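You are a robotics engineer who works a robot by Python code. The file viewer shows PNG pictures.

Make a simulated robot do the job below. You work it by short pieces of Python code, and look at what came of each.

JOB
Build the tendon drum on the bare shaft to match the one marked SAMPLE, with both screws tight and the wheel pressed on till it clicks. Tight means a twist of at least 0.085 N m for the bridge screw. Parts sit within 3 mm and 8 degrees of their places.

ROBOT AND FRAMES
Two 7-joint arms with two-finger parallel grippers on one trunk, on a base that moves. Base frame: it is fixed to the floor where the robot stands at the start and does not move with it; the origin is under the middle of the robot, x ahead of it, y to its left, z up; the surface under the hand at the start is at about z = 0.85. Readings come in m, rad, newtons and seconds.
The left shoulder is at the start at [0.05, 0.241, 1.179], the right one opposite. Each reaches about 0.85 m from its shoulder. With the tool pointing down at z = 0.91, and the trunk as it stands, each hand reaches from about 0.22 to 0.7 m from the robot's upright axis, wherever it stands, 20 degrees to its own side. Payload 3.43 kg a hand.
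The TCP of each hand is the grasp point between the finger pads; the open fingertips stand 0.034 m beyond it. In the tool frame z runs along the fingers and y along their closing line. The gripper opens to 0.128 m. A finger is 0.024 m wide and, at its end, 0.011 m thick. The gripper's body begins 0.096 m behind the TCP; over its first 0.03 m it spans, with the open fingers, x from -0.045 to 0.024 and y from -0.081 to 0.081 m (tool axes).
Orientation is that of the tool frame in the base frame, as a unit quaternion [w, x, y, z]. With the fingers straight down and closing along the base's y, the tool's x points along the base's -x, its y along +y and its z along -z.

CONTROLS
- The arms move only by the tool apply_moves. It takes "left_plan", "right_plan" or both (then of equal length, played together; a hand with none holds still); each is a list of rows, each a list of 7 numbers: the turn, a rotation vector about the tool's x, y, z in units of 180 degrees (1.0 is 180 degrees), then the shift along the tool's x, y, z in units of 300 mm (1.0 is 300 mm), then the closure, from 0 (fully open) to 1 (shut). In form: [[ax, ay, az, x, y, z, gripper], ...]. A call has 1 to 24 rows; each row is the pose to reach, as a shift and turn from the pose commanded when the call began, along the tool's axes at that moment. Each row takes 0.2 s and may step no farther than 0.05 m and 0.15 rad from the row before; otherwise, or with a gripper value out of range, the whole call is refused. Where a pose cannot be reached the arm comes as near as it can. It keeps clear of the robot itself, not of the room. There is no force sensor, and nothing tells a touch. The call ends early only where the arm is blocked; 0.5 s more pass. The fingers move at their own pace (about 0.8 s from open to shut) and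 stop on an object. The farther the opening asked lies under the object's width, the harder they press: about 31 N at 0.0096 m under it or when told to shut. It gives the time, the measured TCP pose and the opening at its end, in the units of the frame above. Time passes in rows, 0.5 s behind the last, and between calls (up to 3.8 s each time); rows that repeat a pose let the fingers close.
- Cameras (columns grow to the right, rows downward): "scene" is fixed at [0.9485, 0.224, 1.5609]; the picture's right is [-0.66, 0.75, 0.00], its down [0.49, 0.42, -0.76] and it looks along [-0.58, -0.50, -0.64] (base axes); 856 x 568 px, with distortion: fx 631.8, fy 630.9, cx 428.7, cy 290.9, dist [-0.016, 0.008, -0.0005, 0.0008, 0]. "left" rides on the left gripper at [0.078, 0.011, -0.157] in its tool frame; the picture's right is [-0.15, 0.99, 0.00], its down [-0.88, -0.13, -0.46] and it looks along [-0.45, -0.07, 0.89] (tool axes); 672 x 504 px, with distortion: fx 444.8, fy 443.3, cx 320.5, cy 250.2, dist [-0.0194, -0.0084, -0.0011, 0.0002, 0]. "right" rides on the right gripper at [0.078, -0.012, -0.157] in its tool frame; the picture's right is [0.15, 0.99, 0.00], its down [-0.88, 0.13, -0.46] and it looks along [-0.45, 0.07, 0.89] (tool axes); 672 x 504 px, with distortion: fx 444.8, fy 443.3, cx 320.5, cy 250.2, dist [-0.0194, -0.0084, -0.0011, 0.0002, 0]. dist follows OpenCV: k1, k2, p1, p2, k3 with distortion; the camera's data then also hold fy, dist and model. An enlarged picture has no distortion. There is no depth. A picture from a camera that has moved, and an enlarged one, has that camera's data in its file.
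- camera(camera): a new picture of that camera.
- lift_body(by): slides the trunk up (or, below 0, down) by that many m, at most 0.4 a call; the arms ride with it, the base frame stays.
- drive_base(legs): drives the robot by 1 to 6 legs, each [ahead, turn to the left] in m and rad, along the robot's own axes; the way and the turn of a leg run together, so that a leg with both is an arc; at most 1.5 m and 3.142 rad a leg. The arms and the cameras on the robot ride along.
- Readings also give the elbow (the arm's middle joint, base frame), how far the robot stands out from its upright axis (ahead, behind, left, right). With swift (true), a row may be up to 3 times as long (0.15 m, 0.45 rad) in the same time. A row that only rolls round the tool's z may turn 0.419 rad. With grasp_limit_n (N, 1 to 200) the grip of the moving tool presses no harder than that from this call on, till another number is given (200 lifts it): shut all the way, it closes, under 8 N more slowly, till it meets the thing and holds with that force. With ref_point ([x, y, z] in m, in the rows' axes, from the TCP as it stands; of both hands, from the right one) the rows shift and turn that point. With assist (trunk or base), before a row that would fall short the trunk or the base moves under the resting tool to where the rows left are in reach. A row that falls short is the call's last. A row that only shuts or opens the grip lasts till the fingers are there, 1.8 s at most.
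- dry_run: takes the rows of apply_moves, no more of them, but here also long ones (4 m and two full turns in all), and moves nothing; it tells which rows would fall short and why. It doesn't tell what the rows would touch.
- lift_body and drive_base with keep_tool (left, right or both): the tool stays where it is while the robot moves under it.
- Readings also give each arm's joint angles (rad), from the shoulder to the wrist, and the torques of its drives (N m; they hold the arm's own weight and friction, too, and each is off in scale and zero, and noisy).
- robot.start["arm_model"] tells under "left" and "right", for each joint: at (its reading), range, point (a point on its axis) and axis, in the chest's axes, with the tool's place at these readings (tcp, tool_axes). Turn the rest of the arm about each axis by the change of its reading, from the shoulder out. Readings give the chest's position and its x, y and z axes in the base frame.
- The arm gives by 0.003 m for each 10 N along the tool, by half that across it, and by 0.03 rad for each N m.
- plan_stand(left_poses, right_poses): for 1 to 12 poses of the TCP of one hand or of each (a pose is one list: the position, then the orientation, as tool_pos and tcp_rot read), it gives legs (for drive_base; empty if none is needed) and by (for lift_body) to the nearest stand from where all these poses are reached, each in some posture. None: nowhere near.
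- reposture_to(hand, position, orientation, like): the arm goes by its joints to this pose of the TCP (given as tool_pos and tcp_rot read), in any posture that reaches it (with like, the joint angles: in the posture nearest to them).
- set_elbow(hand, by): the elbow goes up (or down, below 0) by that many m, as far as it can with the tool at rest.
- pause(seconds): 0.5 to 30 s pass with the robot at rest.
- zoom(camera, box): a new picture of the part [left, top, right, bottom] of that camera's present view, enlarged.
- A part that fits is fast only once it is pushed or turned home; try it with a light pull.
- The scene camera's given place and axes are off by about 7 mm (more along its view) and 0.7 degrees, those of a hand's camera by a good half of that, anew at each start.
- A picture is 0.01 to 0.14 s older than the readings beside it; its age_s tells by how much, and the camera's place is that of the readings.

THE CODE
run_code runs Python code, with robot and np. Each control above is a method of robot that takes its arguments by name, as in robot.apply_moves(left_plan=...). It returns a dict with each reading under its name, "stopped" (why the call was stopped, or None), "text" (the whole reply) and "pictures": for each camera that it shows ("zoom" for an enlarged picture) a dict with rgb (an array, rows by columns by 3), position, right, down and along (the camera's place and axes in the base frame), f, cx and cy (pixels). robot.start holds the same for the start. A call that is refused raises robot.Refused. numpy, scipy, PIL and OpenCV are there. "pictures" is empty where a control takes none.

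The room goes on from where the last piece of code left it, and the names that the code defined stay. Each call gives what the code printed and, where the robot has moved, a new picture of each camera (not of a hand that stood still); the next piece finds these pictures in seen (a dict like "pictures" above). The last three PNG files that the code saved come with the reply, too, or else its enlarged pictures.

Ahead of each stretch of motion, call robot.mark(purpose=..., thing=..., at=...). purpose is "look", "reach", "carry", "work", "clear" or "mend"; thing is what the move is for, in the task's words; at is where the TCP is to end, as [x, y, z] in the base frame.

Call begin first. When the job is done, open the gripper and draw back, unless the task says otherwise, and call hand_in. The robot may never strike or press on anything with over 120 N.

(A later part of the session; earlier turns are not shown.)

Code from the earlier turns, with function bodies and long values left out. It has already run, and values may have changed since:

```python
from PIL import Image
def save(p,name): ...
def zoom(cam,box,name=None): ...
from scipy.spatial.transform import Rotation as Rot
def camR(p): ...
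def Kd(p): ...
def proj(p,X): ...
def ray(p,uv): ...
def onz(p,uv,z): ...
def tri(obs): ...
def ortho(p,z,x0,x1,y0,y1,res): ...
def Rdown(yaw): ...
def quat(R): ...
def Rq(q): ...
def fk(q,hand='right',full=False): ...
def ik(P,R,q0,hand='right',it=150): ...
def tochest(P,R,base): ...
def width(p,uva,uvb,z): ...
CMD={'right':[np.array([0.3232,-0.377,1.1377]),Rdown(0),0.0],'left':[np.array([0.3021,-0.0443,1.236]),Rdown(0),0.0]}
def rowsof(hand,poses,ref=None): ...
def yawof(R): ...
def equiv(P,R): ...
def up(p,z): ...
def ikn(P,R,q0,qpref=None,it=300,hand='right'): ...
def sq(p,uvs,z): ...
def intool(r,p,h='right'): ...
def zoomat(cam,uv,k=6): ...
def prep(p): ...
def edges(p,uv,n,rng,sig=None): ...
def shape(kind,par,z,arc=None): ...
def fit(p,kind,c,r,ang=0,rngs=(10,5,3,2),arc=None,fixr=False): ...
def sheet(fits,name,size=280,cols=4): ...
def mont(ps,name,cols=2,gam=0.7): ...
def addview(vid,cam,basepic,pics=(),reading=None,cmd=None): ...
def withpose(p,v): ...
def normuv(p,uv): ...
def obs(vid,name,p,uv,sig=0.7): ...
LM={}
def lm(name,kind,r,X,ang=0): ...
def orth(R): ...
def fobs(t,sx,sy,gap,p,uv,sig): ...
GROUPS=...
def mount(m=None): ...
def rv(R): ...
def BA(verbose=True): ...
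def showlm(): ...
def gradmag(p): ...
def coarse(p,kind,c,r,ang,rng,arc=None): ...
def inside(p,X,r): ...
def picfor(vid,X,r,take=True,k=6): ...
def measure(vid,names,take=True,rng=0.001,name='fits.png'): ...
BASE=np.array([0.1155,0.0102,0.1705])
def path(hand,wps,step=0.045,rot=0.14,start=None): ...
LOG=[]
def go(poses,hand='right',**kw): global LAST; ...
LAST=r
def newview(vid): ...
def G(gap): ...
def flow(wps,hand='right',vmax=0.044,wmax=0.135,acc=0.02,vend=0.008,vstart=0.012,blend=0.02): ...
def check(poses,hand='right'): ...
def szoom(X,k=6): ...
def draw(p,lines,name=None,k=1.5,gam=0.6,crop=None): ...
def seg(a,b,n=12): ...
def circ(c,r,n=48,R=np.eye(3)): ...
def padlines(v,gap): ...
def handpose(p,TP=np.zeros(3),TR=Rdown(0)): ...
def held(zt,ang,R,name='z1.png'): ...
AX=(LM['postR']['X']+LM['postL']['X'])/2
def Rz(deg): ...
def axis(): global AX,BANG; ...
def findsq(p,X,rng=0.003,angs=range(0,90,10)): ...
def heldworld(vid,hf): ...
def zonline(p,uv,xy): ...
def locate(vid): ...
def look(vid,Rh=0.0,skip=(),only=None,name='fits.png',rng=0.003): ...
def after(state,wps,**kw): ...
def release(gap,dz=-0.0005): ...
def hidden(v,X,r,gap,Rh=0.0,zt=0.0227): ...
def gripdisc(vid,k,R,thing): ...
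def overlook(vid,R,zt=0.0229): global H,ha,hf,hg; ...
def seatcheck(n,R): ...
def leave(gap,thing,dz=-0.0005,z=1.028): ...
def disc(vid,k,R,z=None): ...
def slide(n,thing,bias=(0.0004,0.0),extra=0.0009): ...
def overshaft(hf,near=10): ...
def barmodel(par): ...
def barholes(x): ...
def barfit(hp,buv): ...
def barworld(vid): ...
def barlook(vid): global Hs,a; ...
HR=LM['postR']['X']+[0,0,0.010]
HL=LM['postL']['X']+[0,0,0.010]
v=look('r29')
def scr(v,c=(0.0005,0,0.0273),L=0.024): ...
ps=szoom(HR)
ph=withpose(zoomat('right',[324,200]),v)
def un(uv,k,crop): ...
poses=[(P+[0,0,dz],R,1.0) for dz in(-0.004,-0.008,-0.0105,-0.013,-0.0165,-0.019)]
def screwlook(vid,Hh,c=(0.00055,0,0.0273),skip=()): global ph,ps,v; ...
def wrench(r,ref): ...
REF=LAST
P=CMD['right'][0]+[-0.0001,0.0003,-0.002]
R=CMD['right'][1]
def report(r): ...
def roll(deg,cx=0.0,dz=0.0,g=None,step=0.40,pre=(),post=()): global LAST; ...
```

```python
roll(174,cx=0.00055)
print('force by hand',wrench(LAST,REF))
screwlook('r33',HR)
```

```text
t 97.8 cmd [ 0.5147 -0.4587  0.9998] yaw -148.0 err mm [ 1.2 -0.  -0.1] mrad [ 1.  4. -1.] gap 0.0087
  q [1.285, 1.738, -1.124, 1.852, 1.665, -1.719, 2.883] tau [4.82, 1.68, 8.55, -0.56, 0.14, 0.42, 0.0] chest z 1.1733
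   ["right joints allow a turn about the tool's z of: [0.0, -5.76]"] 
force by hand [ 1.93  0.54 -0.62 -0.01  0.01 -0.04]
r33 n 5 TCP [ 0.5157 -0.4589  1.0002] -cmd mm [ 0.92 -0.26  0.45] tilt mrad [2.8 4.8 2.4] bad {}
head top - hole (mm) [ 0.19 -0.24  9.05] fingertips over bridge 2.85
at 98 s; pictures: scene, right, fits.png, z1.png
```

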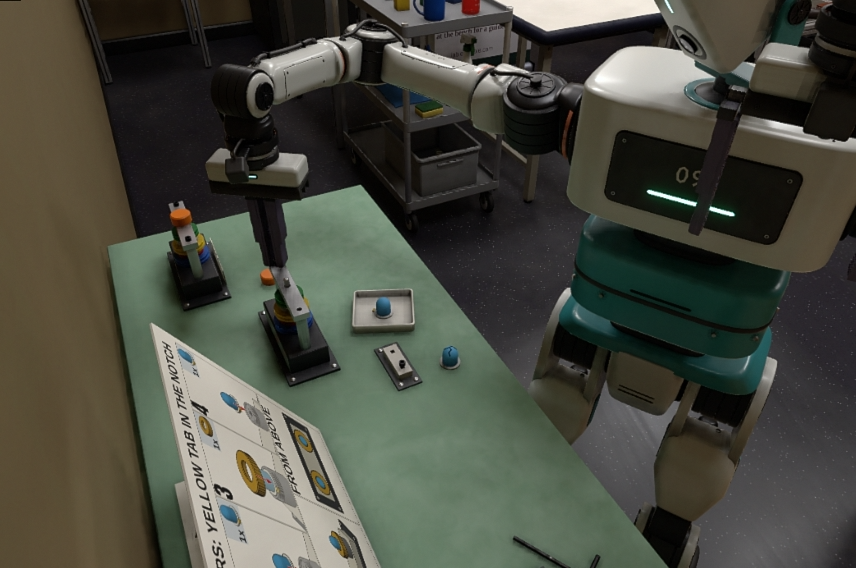

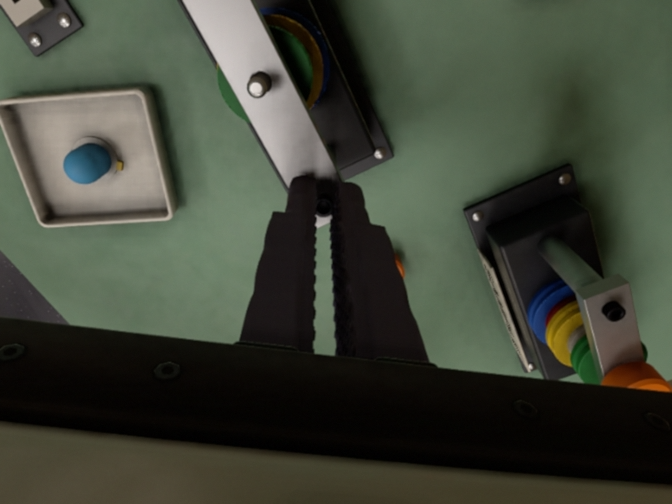

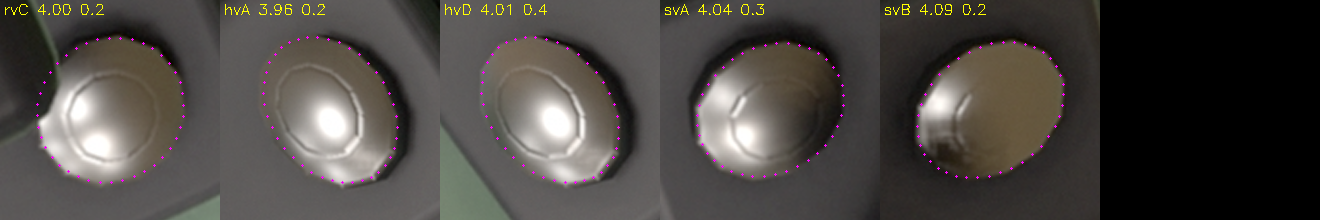

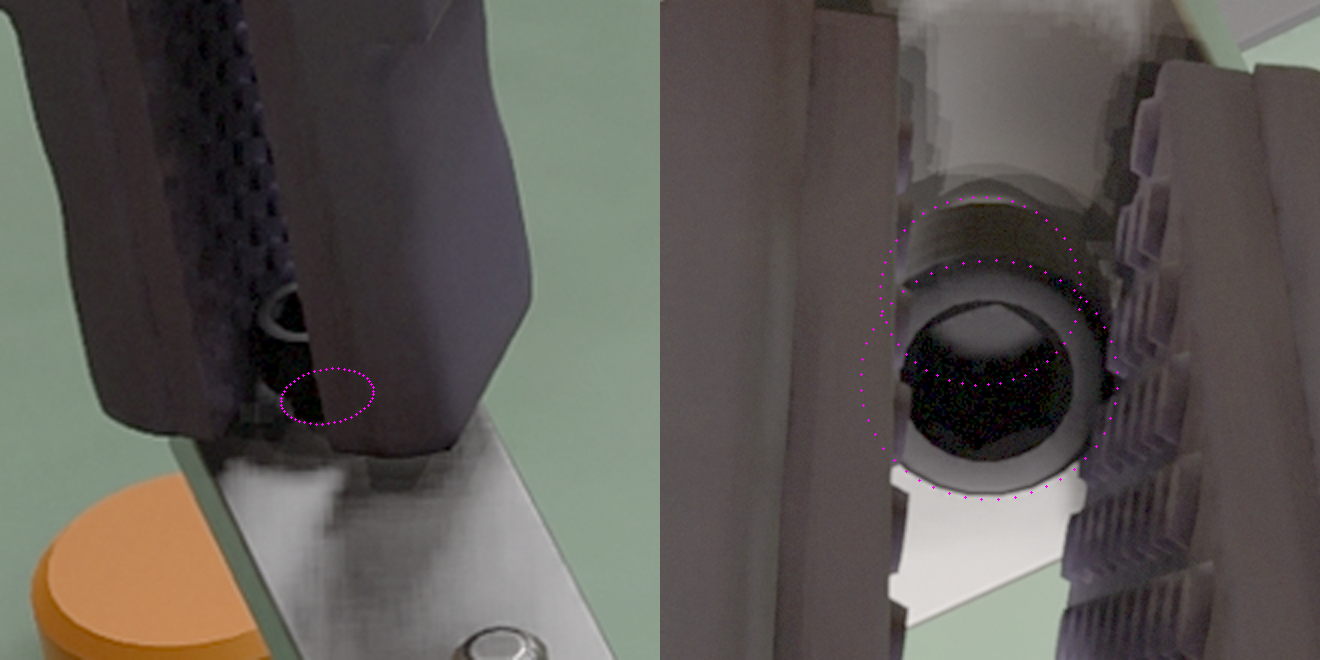

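```python
leave(0.022,'first bridge screw',dz=0,z=1.026)
X=LM['s2']['X'];y2=5
tgt=np.r_[X[:2]-[0.0014,0.0002],X[2]+0.0339-0.001]
pl=flow([([0.49,-0.33,1.026],-65,G(0.022)),(tgt+[0,0,0.04],y2,G(0.022)),(tgt,y2,G(0.022))],vmax=0.048,wmax=0.143,vstart=0.03,vend=0.006)
c=check(pl);print(len(pl),c);print(np.array([np.r_[p[0],np.degrees(yawof(p[1]))] for p in pl]))
ps=szoom(np.r_[AX[:2],0.95]);draw(ps,[circ(HL,0.0039),circ(HR+[0,0,0.009],0.005)],'z1.png',k=3,crop=(250,40,620,460))
```

```text
t 99.2 cmd [ 0.5147 -0.4587  1.026 ] yaw -148.0 err mm [ 1.2 -0.1  0.5] mrad [1. 4. 1.] gap 0.0226
  q [1.311, 1.717, -1.058, 1.833, 1.679, -1.812, 2.89] tau [5.38, 1.85, 8.03, -0.92, -0.05, -0.07, 0.01] chest z 1.1734
   ["right joints allow a turn about the tool's z of: [0.0, -5.76]"]
22 every row is in reach
[[   0.5132   -0.4507    1.026  -142.8871]
 [   0.5108   -0.4383    1.026  -134.8768]
 [   0.5084   -0.4259    1.026  -126.8665]
 [   0.5061   -0.4135    1.026  -118.8563]
 [   0.5036   -0.4008    1.026  -110.6756]
 [   0.5012   -0.3884    1.026  -102.6653]
 [   0.4988   -0.376     1.026   -94.655 ]
 [   0.4965   -0.3636    1.026   -86.6448]
 [   0.4941   -0.3511    1.026   -78.6345]
 [   0.4916   -0.3385    1.026   -70.4538]
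 [   0.4896   -0.3264    1.0231  -62.4453]
 [   0.4884   -0.3152    1.0145  -54.4404]
 [   0.4872   -0.3039    1.0057  -46.4355]
 [   0.4859   -0.2924    0.9968  -38.2603]
 [   0.4847   -0.2812    0.988   -30.2555]
 [   0.4835   -0.27      0.9793  -22.2506]
 [   0.4822   -0.2587    0.9705  -14.2457]
 [   0.481    -0.2472    0.9616   -6.0706]
 [   0.4798   -0.236     0.9528    1.9343]
 [   0.4793   -0.2318    0.9346    5.    ]
 [   0.4793   -0.2317    0.9153    5.    ]
 [   0.4793   -0.2317    0.9095    5.    ]]
at 99 s; pictures: scene, right, z1.png
```

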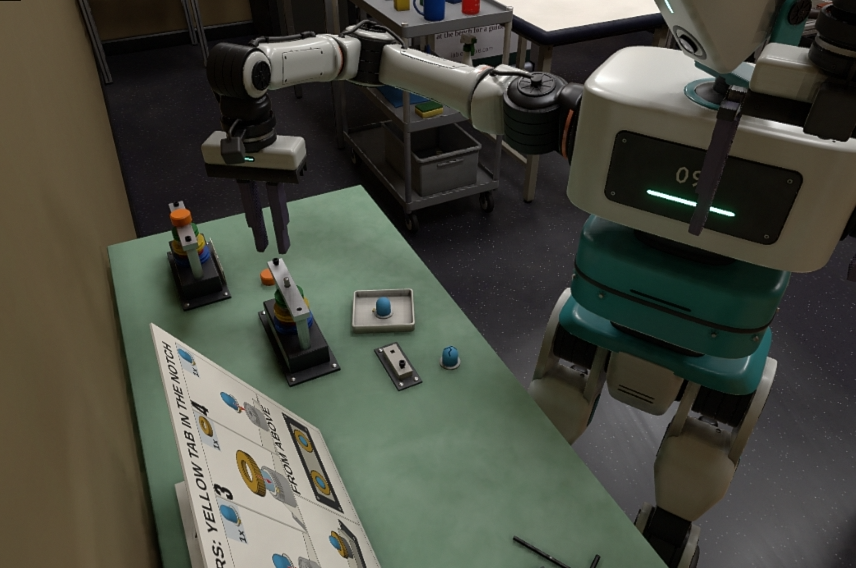

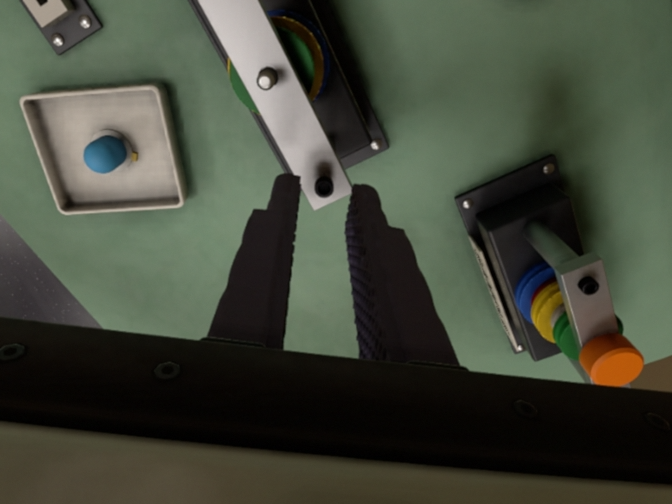

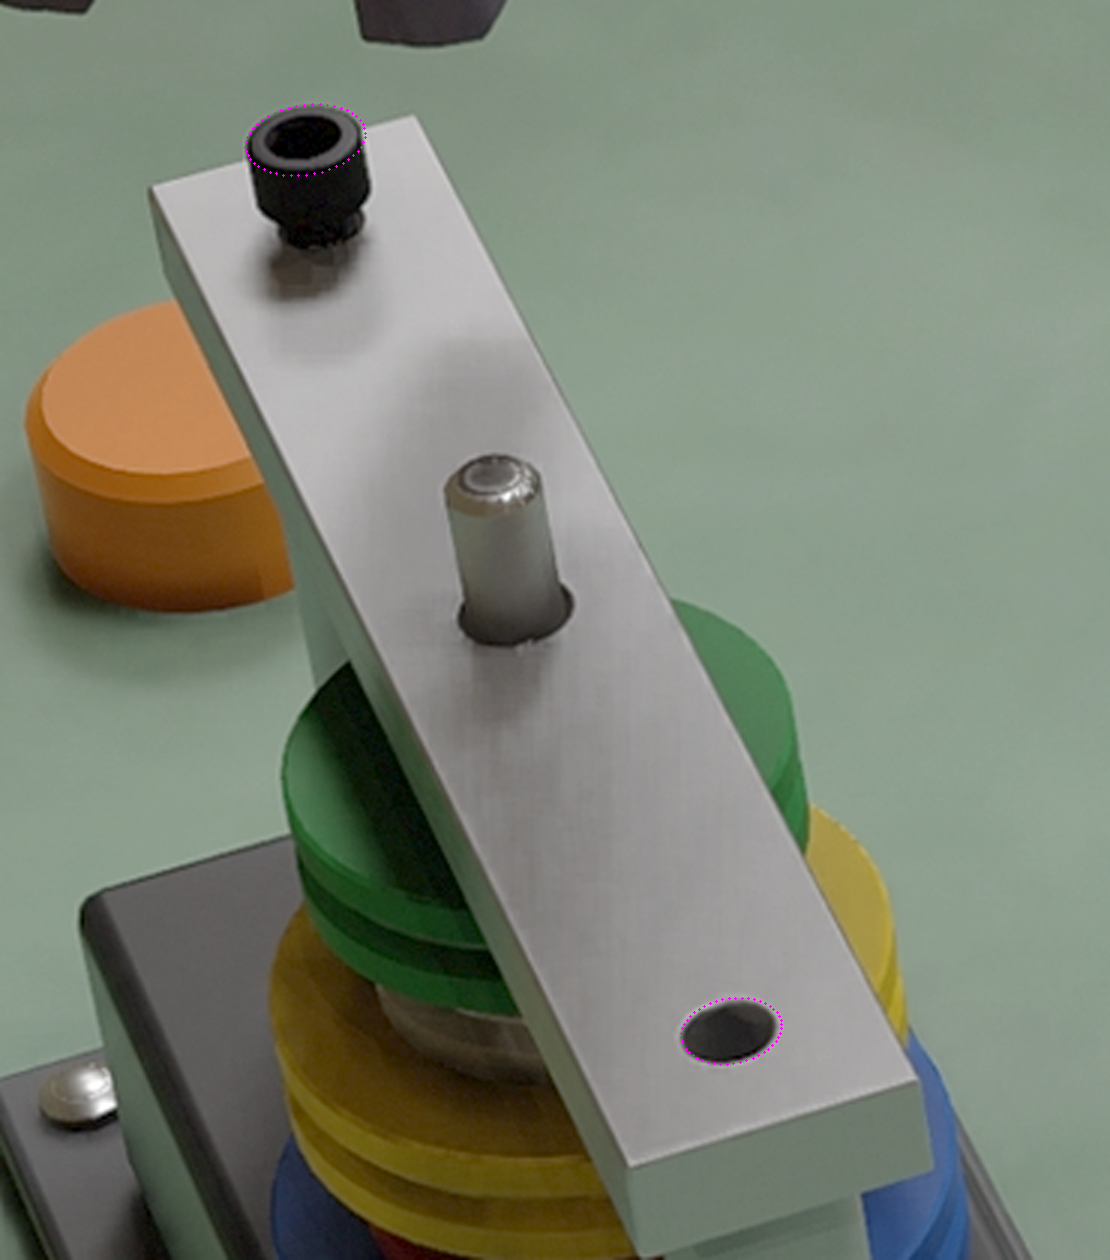

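```python
robot.mark(purpose='reach',thing='second bridge screw',at=tgt.tolist());go(pl)
v=look('r34')
X=LM['s2']['X'];print('in tool',v['TR'].T@(X-v['TP']))
```

```text
t 104.0 cmd [ 0.4793 -0.2317  0.9095] yaw 5.0 err mm [ 1.  -2.6  0.3] mrad [4. 0. 1.] gap 0.0226
  q [1.175, 1.347, -1.269, 2.334, 1.45, -1.566, 1.056] tau [7.27, 2.23, 6.59, 0.32, -0.06, 0.08, -0.06] chest z 1.1767
   ["right joints allow a turn about the tool's z of: [1.92, -4.014]"]
r34 n 4 TCP [ 0.4802 -0.2324  0.9091] -cmd mm [ 0.88 -0.74 -0.38] tilt mrad [4.  1.2 0.4] bad {}
in tool [-0.0006  0.0008  0.0325]
at 104 s; pictures: scene, right, fits.png
```

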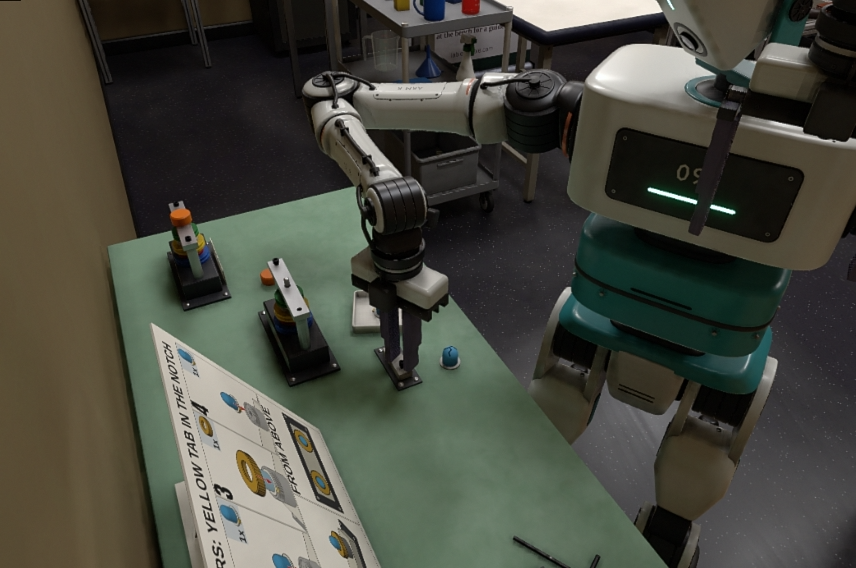

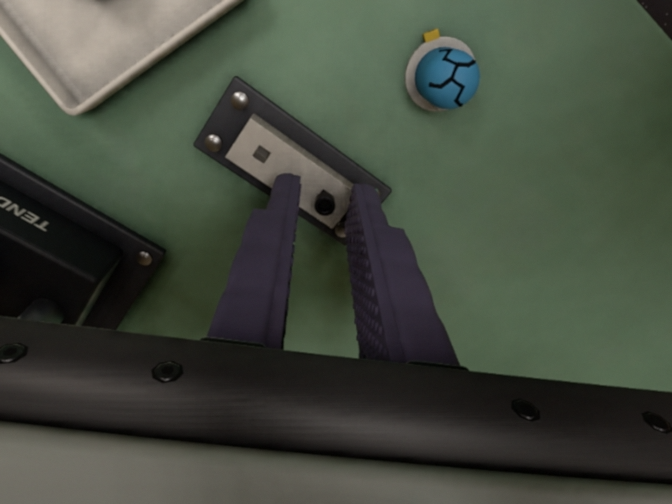

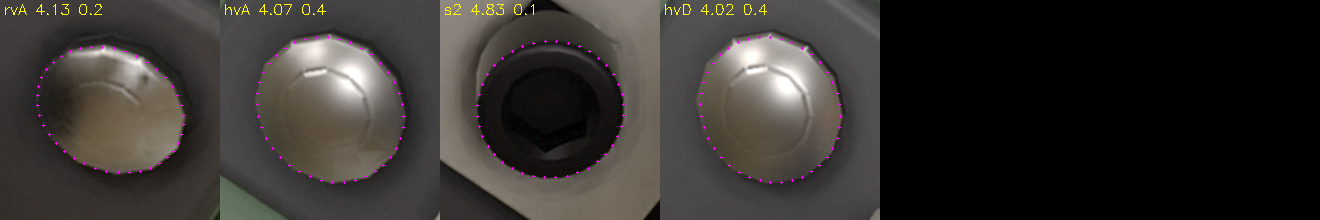

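```python
want=np.r_[X[:2],0.8707+0.0335];P=CMD['right'][0]+(want-v['TP'])*[0.8,0.8,1];R=CMD['right'][1];print(P)
robot.mark(purpose='reach',thing='second bridge screw',at=P.tolist())
go([(P,R,G(0.018)),(P,R,1.0)])
LM['s2']['on']=False
v=look('r35');c2=v['TR'].T@(X+[0,0,0.0002]-v['TP']);print('in tool',c2)
ph=withpose(zoomat('right',[324,205]),v);draw(ph,[circ(v['TP']+v['TR']@[c2[0],0,c2[2]],0.0048)],'z2.png',gam=0.45)
yaw=176
tgt=HL+[0,0,c2[2]+0.020+0.004]-np.array([0.0005,0.0003,0.0])+Rz(yaw)@[c2[0],0,0]
p1=[(P+[0,0,dz],R,1.0) for dz in(0.005,0.016)]
pl=p1+after(p1[-1],[(P+[0,0,0.035],10,1),([0.512,-0.28,1.03],95,1),(np.r_[tgt[:2],1.032],yaw,1),(tgt,yaw,1)],vmax=0.048,wmax=0.146,acc=0.02,vstart=0.03,vend=0.012,blend=0.015)
c=check(pl);print(len(pl),c);print(np.array([np.r_[p[0],np.degrees(yawof(p[1]))] for p in pl]))
```

```text
[ 0.4797 -0.2309  0.9046]
t 104.6 cmd [ 0.4797 -0.2309  0.9046] yaw 5.0 err mm [-1.4 -1.5  0.6] mrad [4. 0. 1.] gap 0.0088
  q [1.162, 1.34, -1.276, 2.33, 1.435, -1.555, 1.061] tau [7.92, 2.24, 6.9, 0.87, -0.02, -0.02, -0.04] chest z 1.1767
   ["right joints allow a turn about the tool's z of: [1.92, -4.014]"]
r35 n 3 TCP [ 0.48   -0.2311  0.9039] -cmd mm [ 0.3  -0.22 -0.7 ] tilt mrad [3.5 0.6 0.9] bad {}
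in tool [-0.0007 -0.0005  0.0271]
25 every row is in reach
[[  0.4797  -0.2309   0.9096   5.    ]
 [  0.4797  -0.2309   0.9206   5.    ]
 [  0.48    -0.2313   0.9378  10.    ]
 [  0.4828  -0.2357   0.9483  18.1865]
 [  0.486   -0.2405   0.9572  26.5471]
 [  0.4891  -0.2452   0.9659  34.7336]
 [  0.4922  -0.2499   0.9746  42.9201]
 [  0.4953  -0.2547   0.9833  51.1066]
 [  0.4984  -0.2594   0.992   59.293 ]
 [  0.5015  -0.2641   1.0007  67.4795]
 [  0.5047  -0.2688   1.0094  75.666 ]
 [  0.5078  -0.2736   1.0181  83.8525]
 [  0.5109  -0.2783   1.0269  92.0389]
 [  0.5151  -0.2846   1.0301 100.2258]
 [  0.5201  -0.2919   1.0303 108.4129]
 [  0.525   -0.2991   1.0305 116.6   ]
 [  0.5299  -0.3064   1.0307 124.7871]
 [  0.5348  -0.3136   1.0309 132.9742]
 [  0.5397  -0.3209   1.0311 141.1613]
 [  0.5446  -0.3281   1.0313 149.3484]
 [  0.5496  -0.3354   1.0315 157.5355]
 [  0.5546  -0.3428   1.0318 165.8968]
 [  0.5587  -0.3488   1.0319 172.6903]
 [  0.5606  -0.3516   1.0255 176.    ]
 [  0.5606  -0.3517   1.015  176.    ]]
at 105 s; pictures: scene, right, fits.png, z2.png
```

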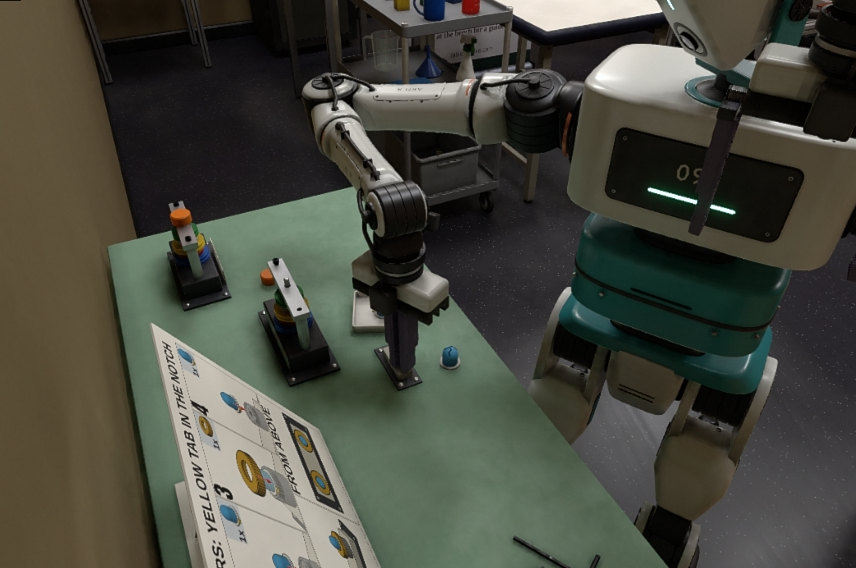

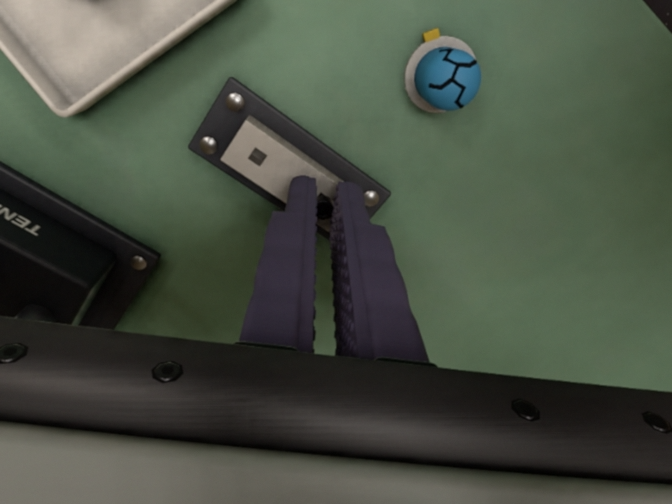

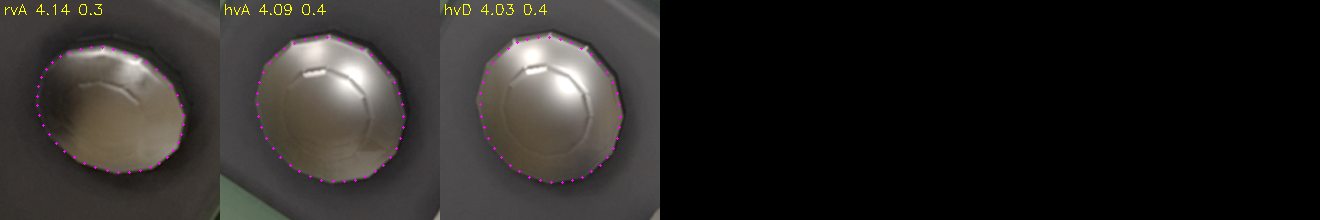

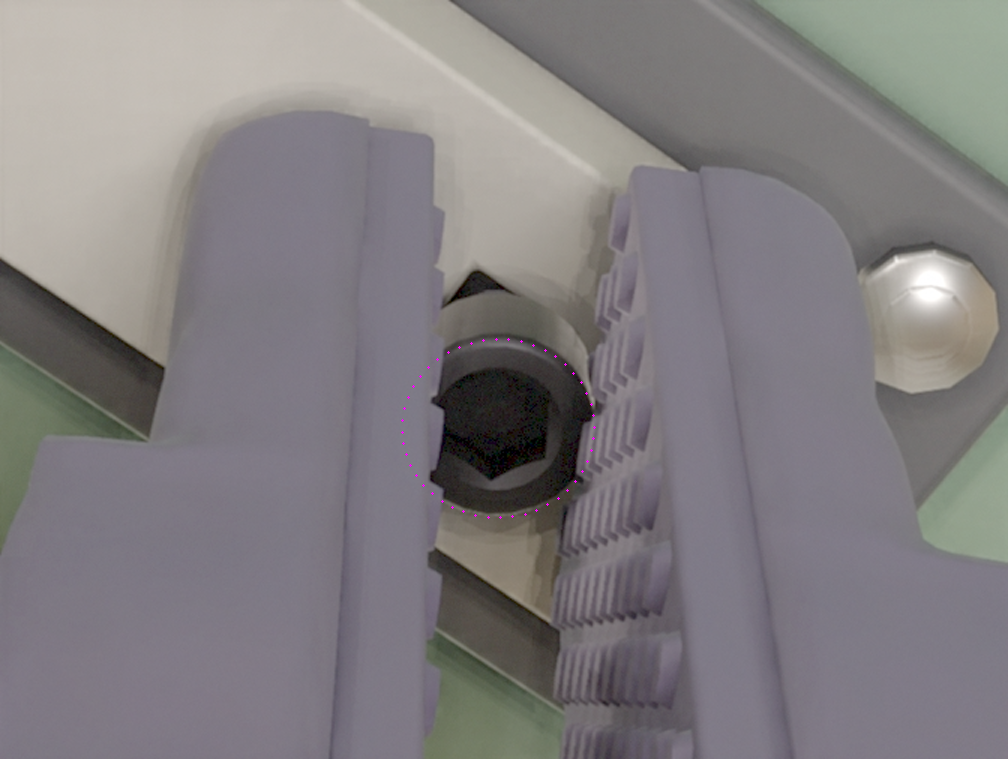

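```python
pl=[(P+[0,0,0.012],R,1.0)]+pl[2:]
robot.mark(purpose='carry',thing='second bridge screw',at=tgt.tolist());go(pl)
v=look('r36',skip=['rvA'])
c2=np.array([-0.0006,0,0.0271])
top,ringp=scr(v,c2,0.018);print(top,(ringp-HL)*1000)
ps=szoom(HL);draw(ps,[circ(HL,0.0039),circ(ringp,0.003,24)],'z1.png',k=5,crop=(330,160,530,360))
ph=withpose(zoomat('right',[324,200]),v);draw(ph,[circ(top,0.0048),circ(ringp,0.003,24),circ(HL,0.0039)],'z2.png',gam=0.45,k=3,crop=(180,100,500,420))
```

```text
t 109.9 cmd [ 0.5606 -0.3517  1.015 ] yaw 176.0 err mm [ 1.6 -0.6  0.3] mrad [-6. -2. -4.] gap 0.0087
  q [1.328, 1.428, -1.061, 1.902, 1.621, -1.84, -2.424] tau [8.15, 1.37, 7.83, -0.07, -0.08, 0.05, 0.01] chest z 1.176
   ["right joints allow a turn about the tool's z of: [5.411, -0.524]"]
r36 n 8 TCP [ 0.5616 -0.3515  1.0144] -cmd mm [ 0.94  0.22 -0.52] tilt mrad [-5.1 -2.2 -3.8] bad {'hvA': array([-0.12,  0.28]), 'hvD': array([-0.07,  0.26]), 'rvD': array([-0.63, -0.27])}
r36 n 7 TCP [ 0.5616 -0.3516  1.0145] -cmd mm [ 0.98  0.17 -0.49] tilt mrad [-5.  -2.  -3.9] bad {'hvA': array([-0.14,  0.25])}
[ 0.5611 -0.3517  0.9874] [ 0.6282 -0.3575  5.51  ]
at 110 s; pictures: scene, right, fits.png, z1.png, z2.png
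```

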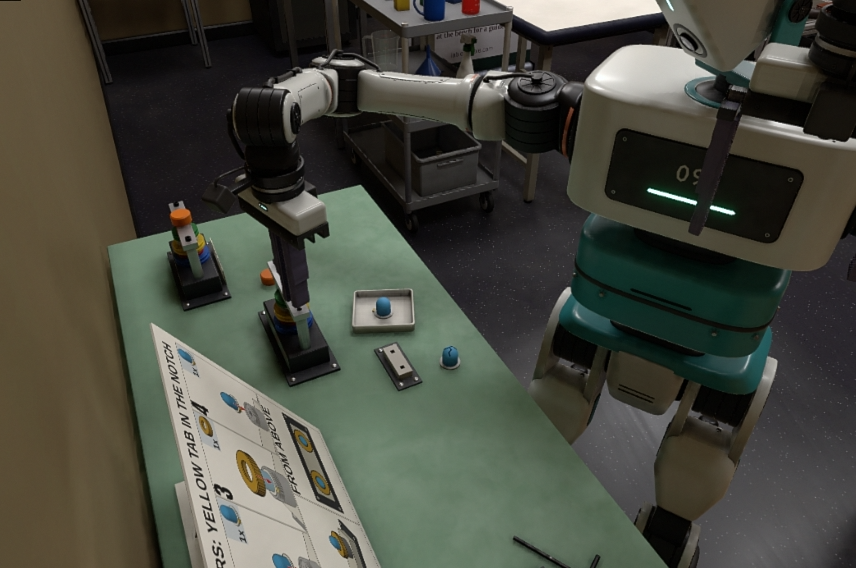

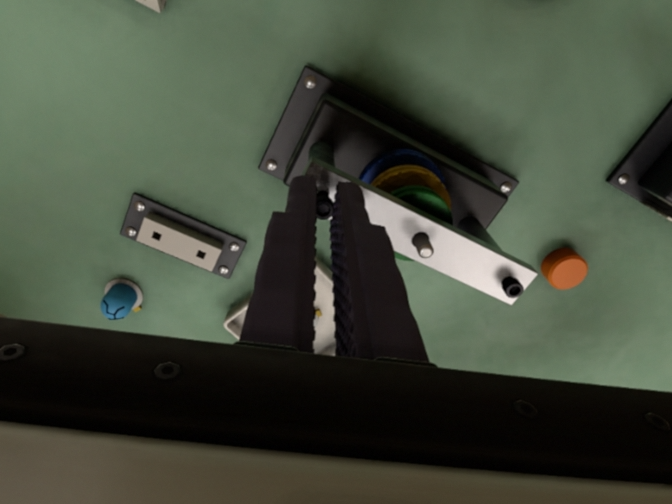

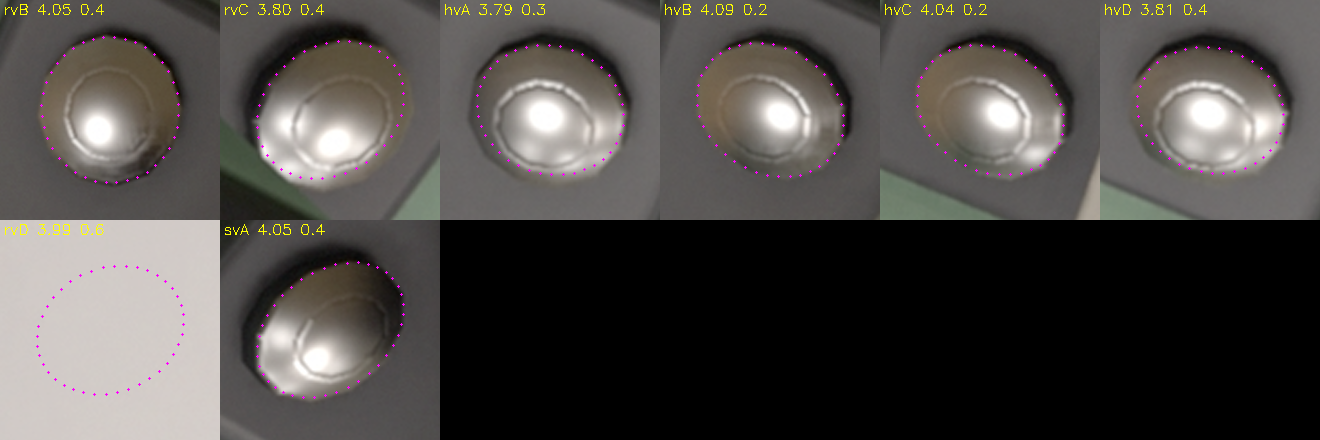

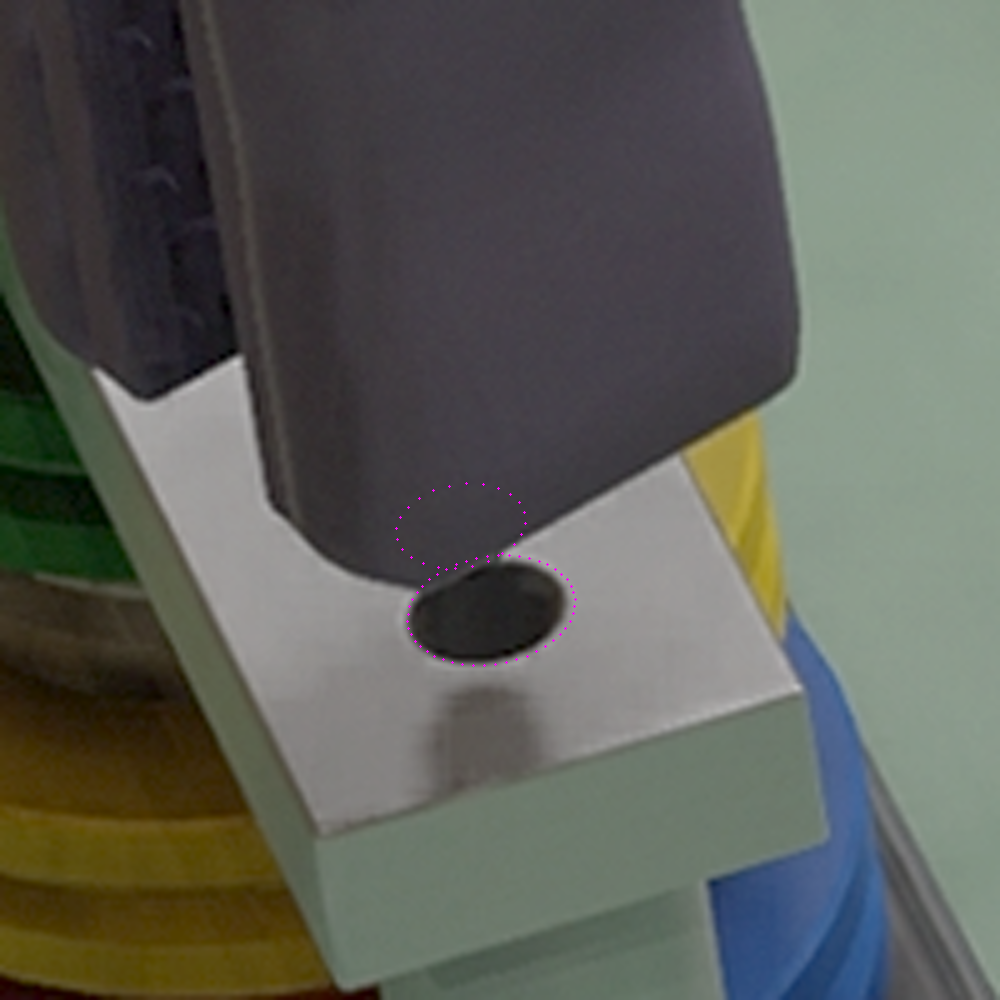

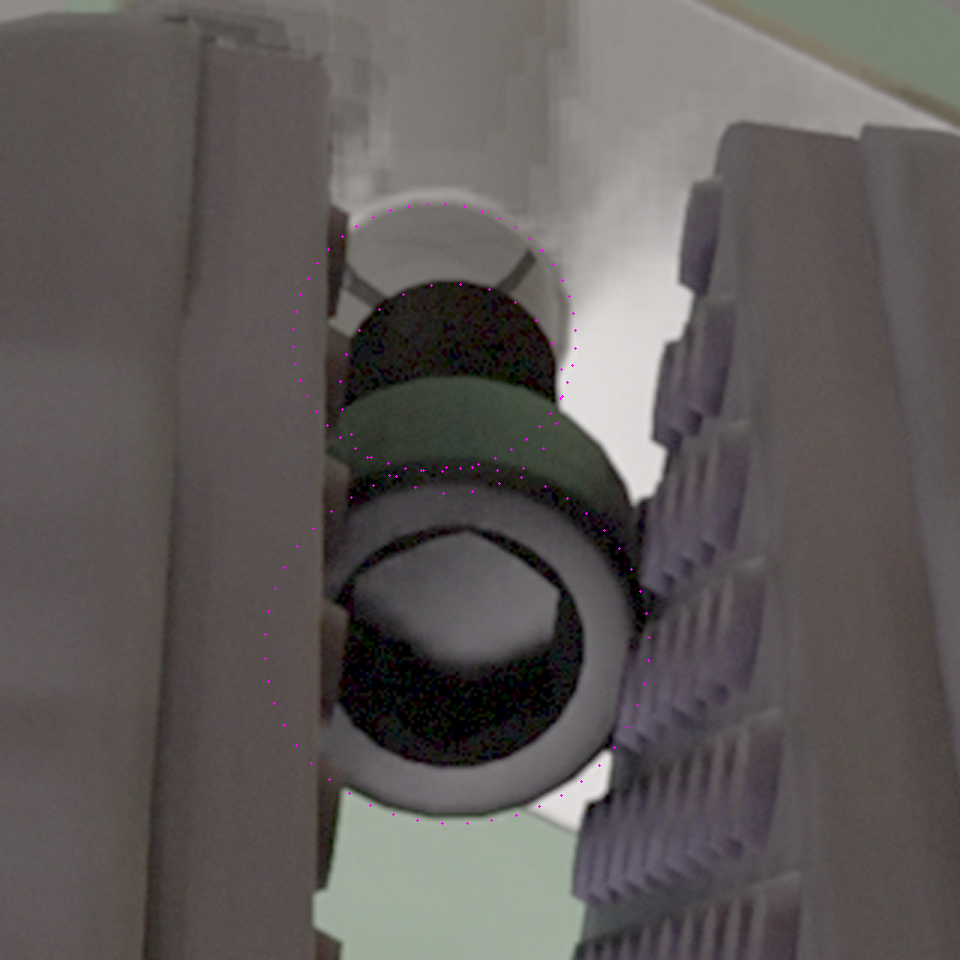

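```python
REF=LAST
P=CMD['right'][0]+[-0.00045,0.0003,0];R=CMD['right'][1]
poses=[(P+[0,0,dz],R,1.0) for dz in(-0.0015,-0.004,-0.007,-0.0105,-0.013,-0.0152)]
robot.mark(purpose='carry',thing='second bridge screw',at=poses[-1][0].tolist());go(poses)
print('force by hand',wrench(LAST,REF))
screwlook('r37',HL,c2,skip=['rvD'])
```

```text
t 111.3 cmd [ 0.5602 -0.3514  0.9998] yaw 176.0 err mm [ 0.5 -0.1 -0.2] mrad [ 0.  0. -0.] gap 0.0087
  q [1.299, 1.44, -1.075, 1.913, 1.613, -1.796, -2.433] tau [6.69, 1.84, 6.86, 0.45, 0.34, 0.0, 0.01] chest z 1.176
   ["right joints allow a turn about the tool's z of: [5.411, -0.524]"]
force by hand [-1.45  0.96 -3.21  0.05 -0.03 -0.  ]
r37 n 8 TCP [ 0.5609 -0.3516  1.0007] -cmd mm [ 0.71 -0.14  0.97] tilt mrad [-1.1 -0.6  0.2] bad {}
head top - hole (mm) [-0.16 -0.17  9.76] fingertips over bridge 3.37
at 111 s; pictures: scene, right, fits.png, z1.png
```

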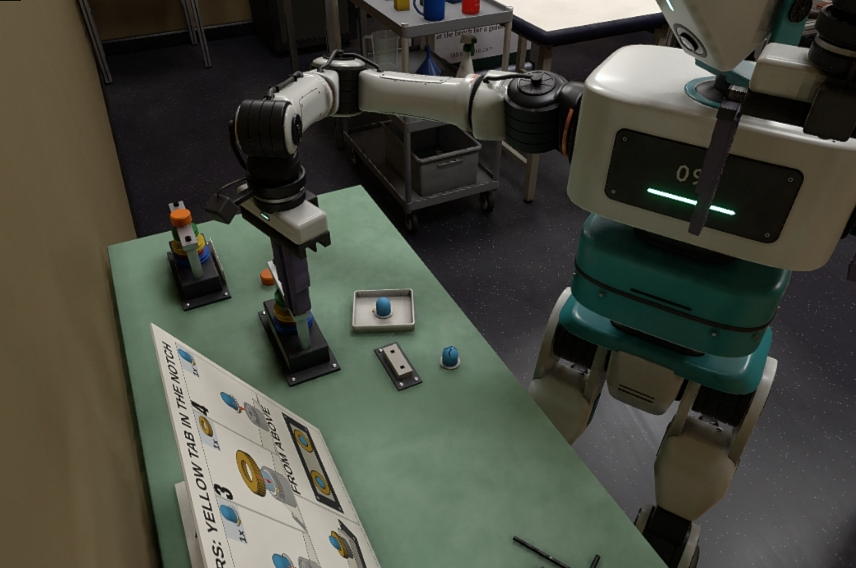

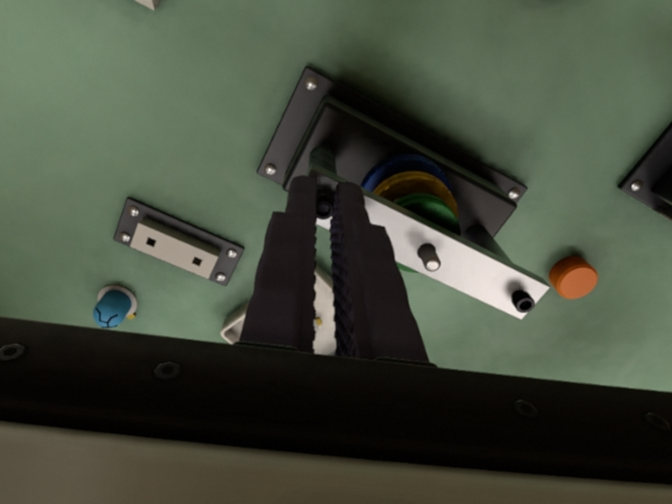

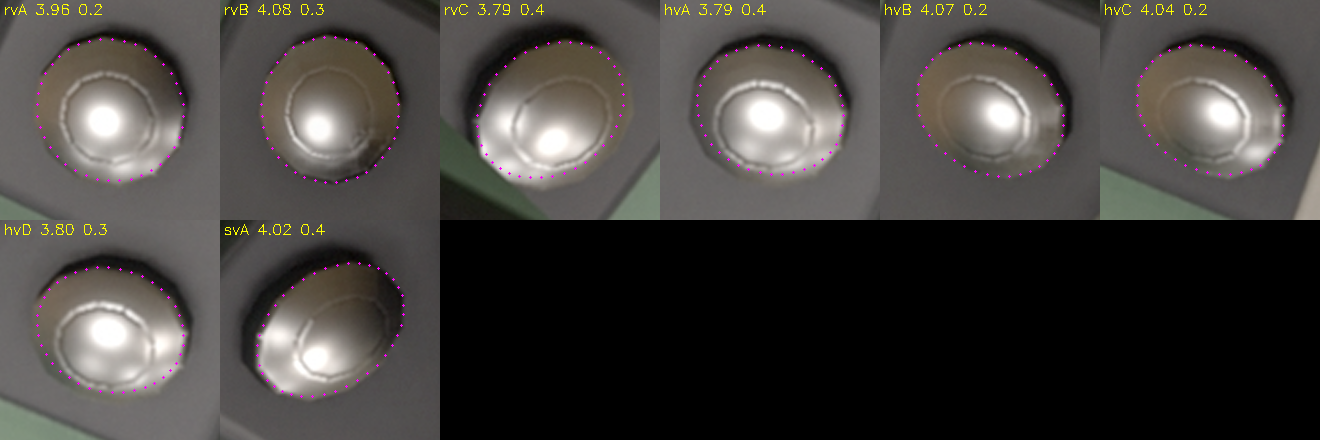

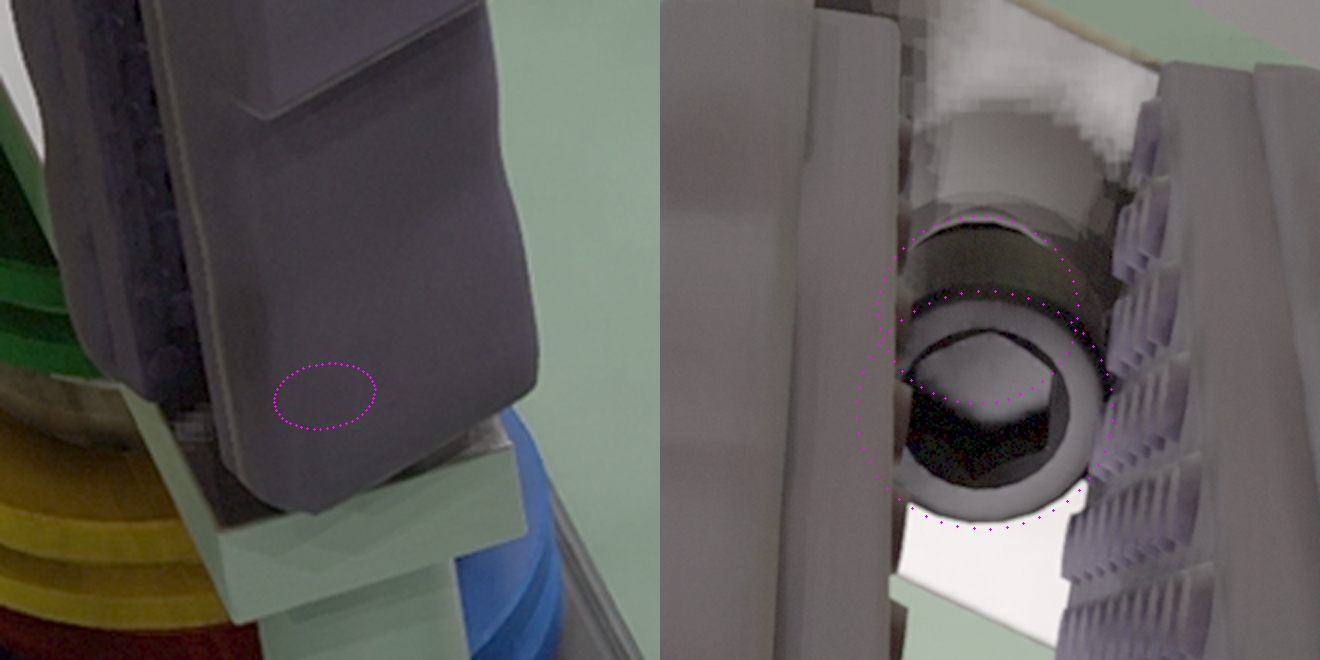

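```python
robot.mark(purpose='work',thing='second bridge screw',at=(CMD['right'][0]-[0,0,0.001]).tolist())
try: roll(305,cx=-0.0005,dz=0.001)
except robot.Refused as e:
    print('refused',e); roll(305,cx=-0.0005)
print('force by hand',wrench(LAST,REF))
screwlook('r38',HL,c2)
```

```text
t 114.7 cmd [ 0.56   -0.351   0.9988] yaw -129.0 err mm [ 1.7 -0.7  1.8] mrad [-5.  2.  1.] gap 0.0087
  q [1.306, 1.44, -1.091, 1.915, 1.609, -1.791, 2.894] tau [7.14, 0.92, 7.03, 0.18, 0.11, 0.33, -0.02] chest z 1.1769
   ["right joints allow a turn about the tool's z of: [0.0, -5.76]"] 
force by hand [ 0.42  1.2  -3.24  0.02 -0.01  0.03]
r38 n 6 TCP [ 0.5612 -0.3509  1.0001] -cmd mm [1.2  0.12 1.32] tilt mrad [-2.9  0.7  2.3] bad {}
head top - hole (mm) [ 0.33 -0.05  9.12] fingertips over bridge 2.72
at 115 s; pictures: scene, right, fits.png, z1.png
```

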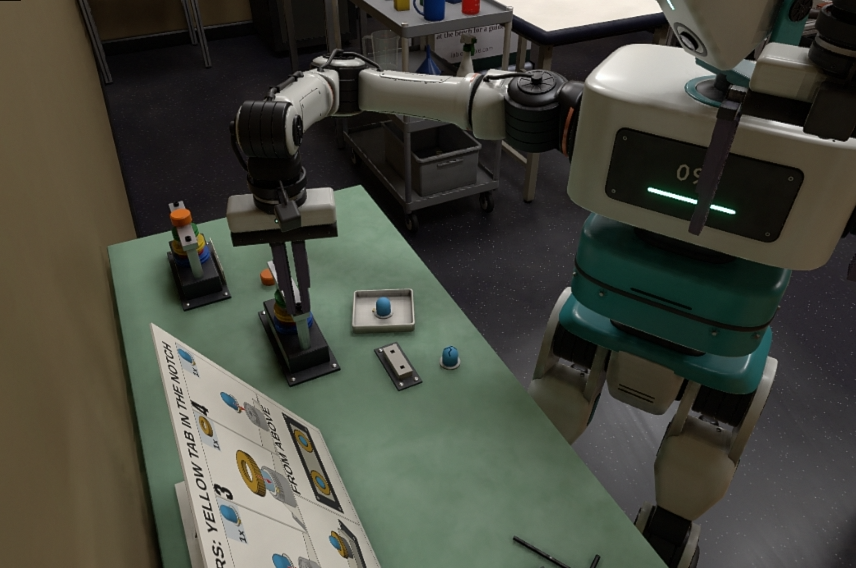

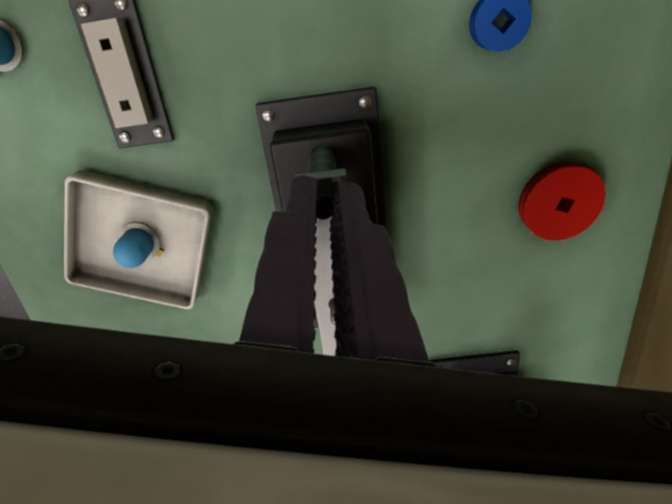

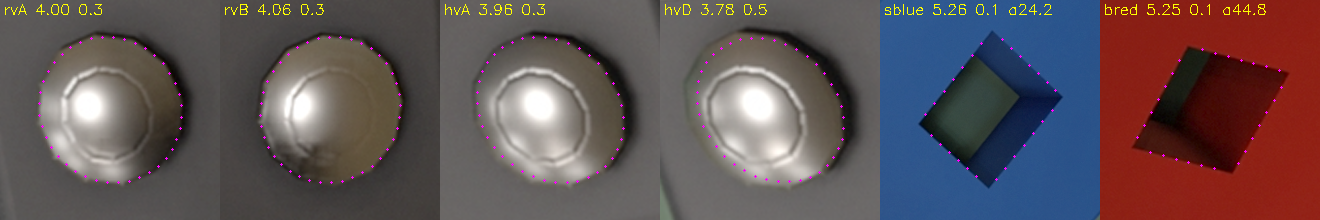

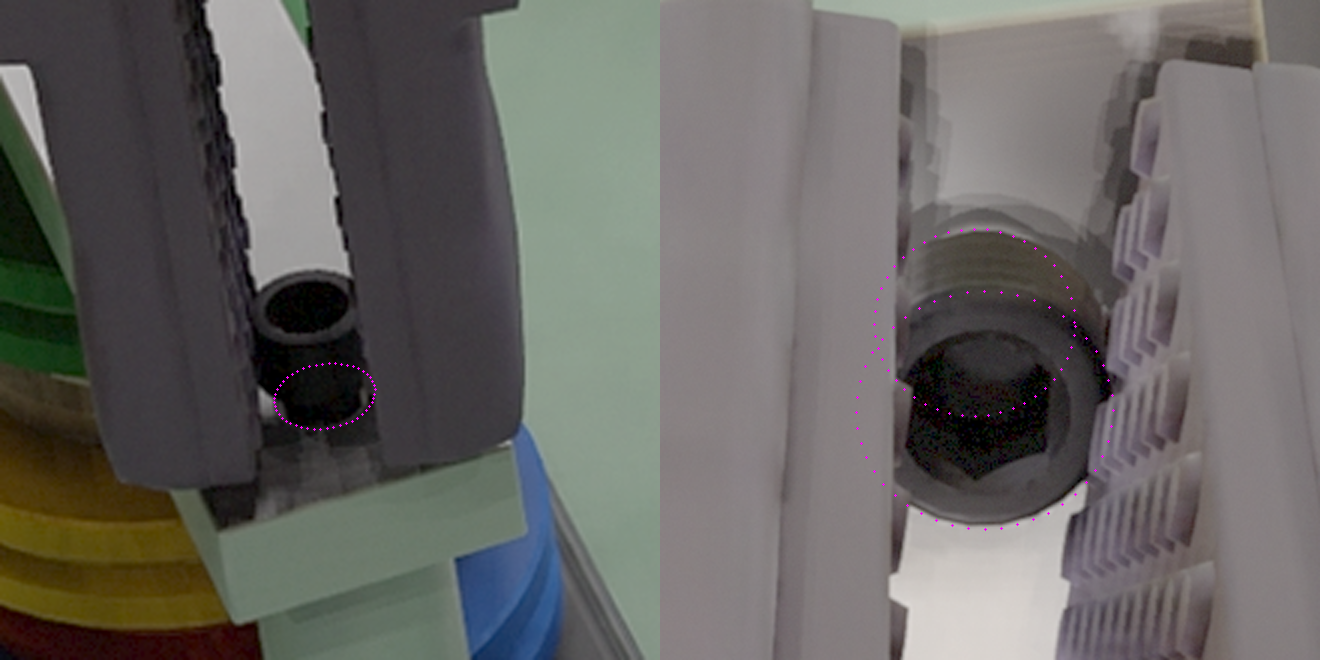

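```python
def rollto(deg,Pend=None,g=None,step=0.41,pre=None,post=None):
    global LAST
    P0,R0_,g0=CMD['right'];g=g0 if g is None else g;a=np.radians(deg)
    d=np.zeros(3) if Pend is None else R0_.T@(np.array(Pend)-P0)
    for n in range(1,30):
        w=np.minimum(np.minimum(0.6+0.4*np.arange(n),0.6+0.4*np.arange(n)[::-1]),1)*step
        if w.sum()>=abs(a): break
    s=np.cumsum(w)/w.sum()
    rows=([[0,0,0,0,0,0,pre]] if pre is not None else [])+[[0,0,float(a*u/np.pi)]+[float(x) for x in d*u/0.3]+[g] for u in s]
    if post is not None: rows.append(rows[-1][:6]+[post])
    r=robot.apply_moves(right_plan=rows);LAST=r
    CMD['right']=[P0+R0_@d,R0_@Rot.from_rotvec([0,0,a]).as_matrix(),rows[-1][6]]
    LOG.append(('right',CMD['right'][0].copy(),CMD['right'][1].copy(),r));report(r);return r
def headheight(Hh,guess):
    ps=szoom(Hh)
    f=fit(ps,'c',coarse(ps,'c',Hh+[0,0,guess],0.0033,0,0.001),0.0033,rngs=(3,2))
    X=zonline(ps,f['uv'],Hh[:2]);print('head top over bridge mm',round((X[2]-Hh[2])*1000,2),'r',round(f['r']*1000,2),'side',round(np.linalg.norm((X-Hh)[:2])*1000,2))
    return ps,f
ps,f=headheight(HL,0.0091)
def at(Hh,h,off): return np.r_[Hh[:2]-off,Hh[2]+h+0.0338]
offL=np.array([0.0008,0.0])
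robot.mark(purpose='work',thing='second bridge screw',at=at(HL,0.0022,offL).tolist())
rollto(-333,at(HL,0.0031,offL),G(0.019),pre=G(0.019),post=1.0)
REF=LAST
screwlook('r39',HL,(0,0,0.0275),skip=['rvD'])
```

```text
head top over bridge mm 9.98 r 3.74 side 0.02
t 119.4 cmd [ 0.5597 -0.3514  1.0008] yaw -156.0 err mm [ 2.6  0.8 -0.8] mrad [-4. -1.  0.] gap 0.0089
  q [1.267, 1.438, -1.042, 1.915, 1.607, -1.799, -2.922] tau [8.54, 1.54, 7.84, 0.18, 0.27, -0.01, -0.01] chest z 1.1757
   ["right joints allow a turn about the tool's z of: [5.934, 0.0]"] 
r39 n 9 TCP [ 0.561  -0.3514  1.0005] -cmd mm [ 1.28 -0.05 -0.24] tilt mrad [-1.  -1.8  1.9] bad {}
head top - hole (mm) [ 0.53 -0.07  9.16] fingertips over bridge 3.16
at 119 s; pictures: scene, right, fits.png, z1.png
```

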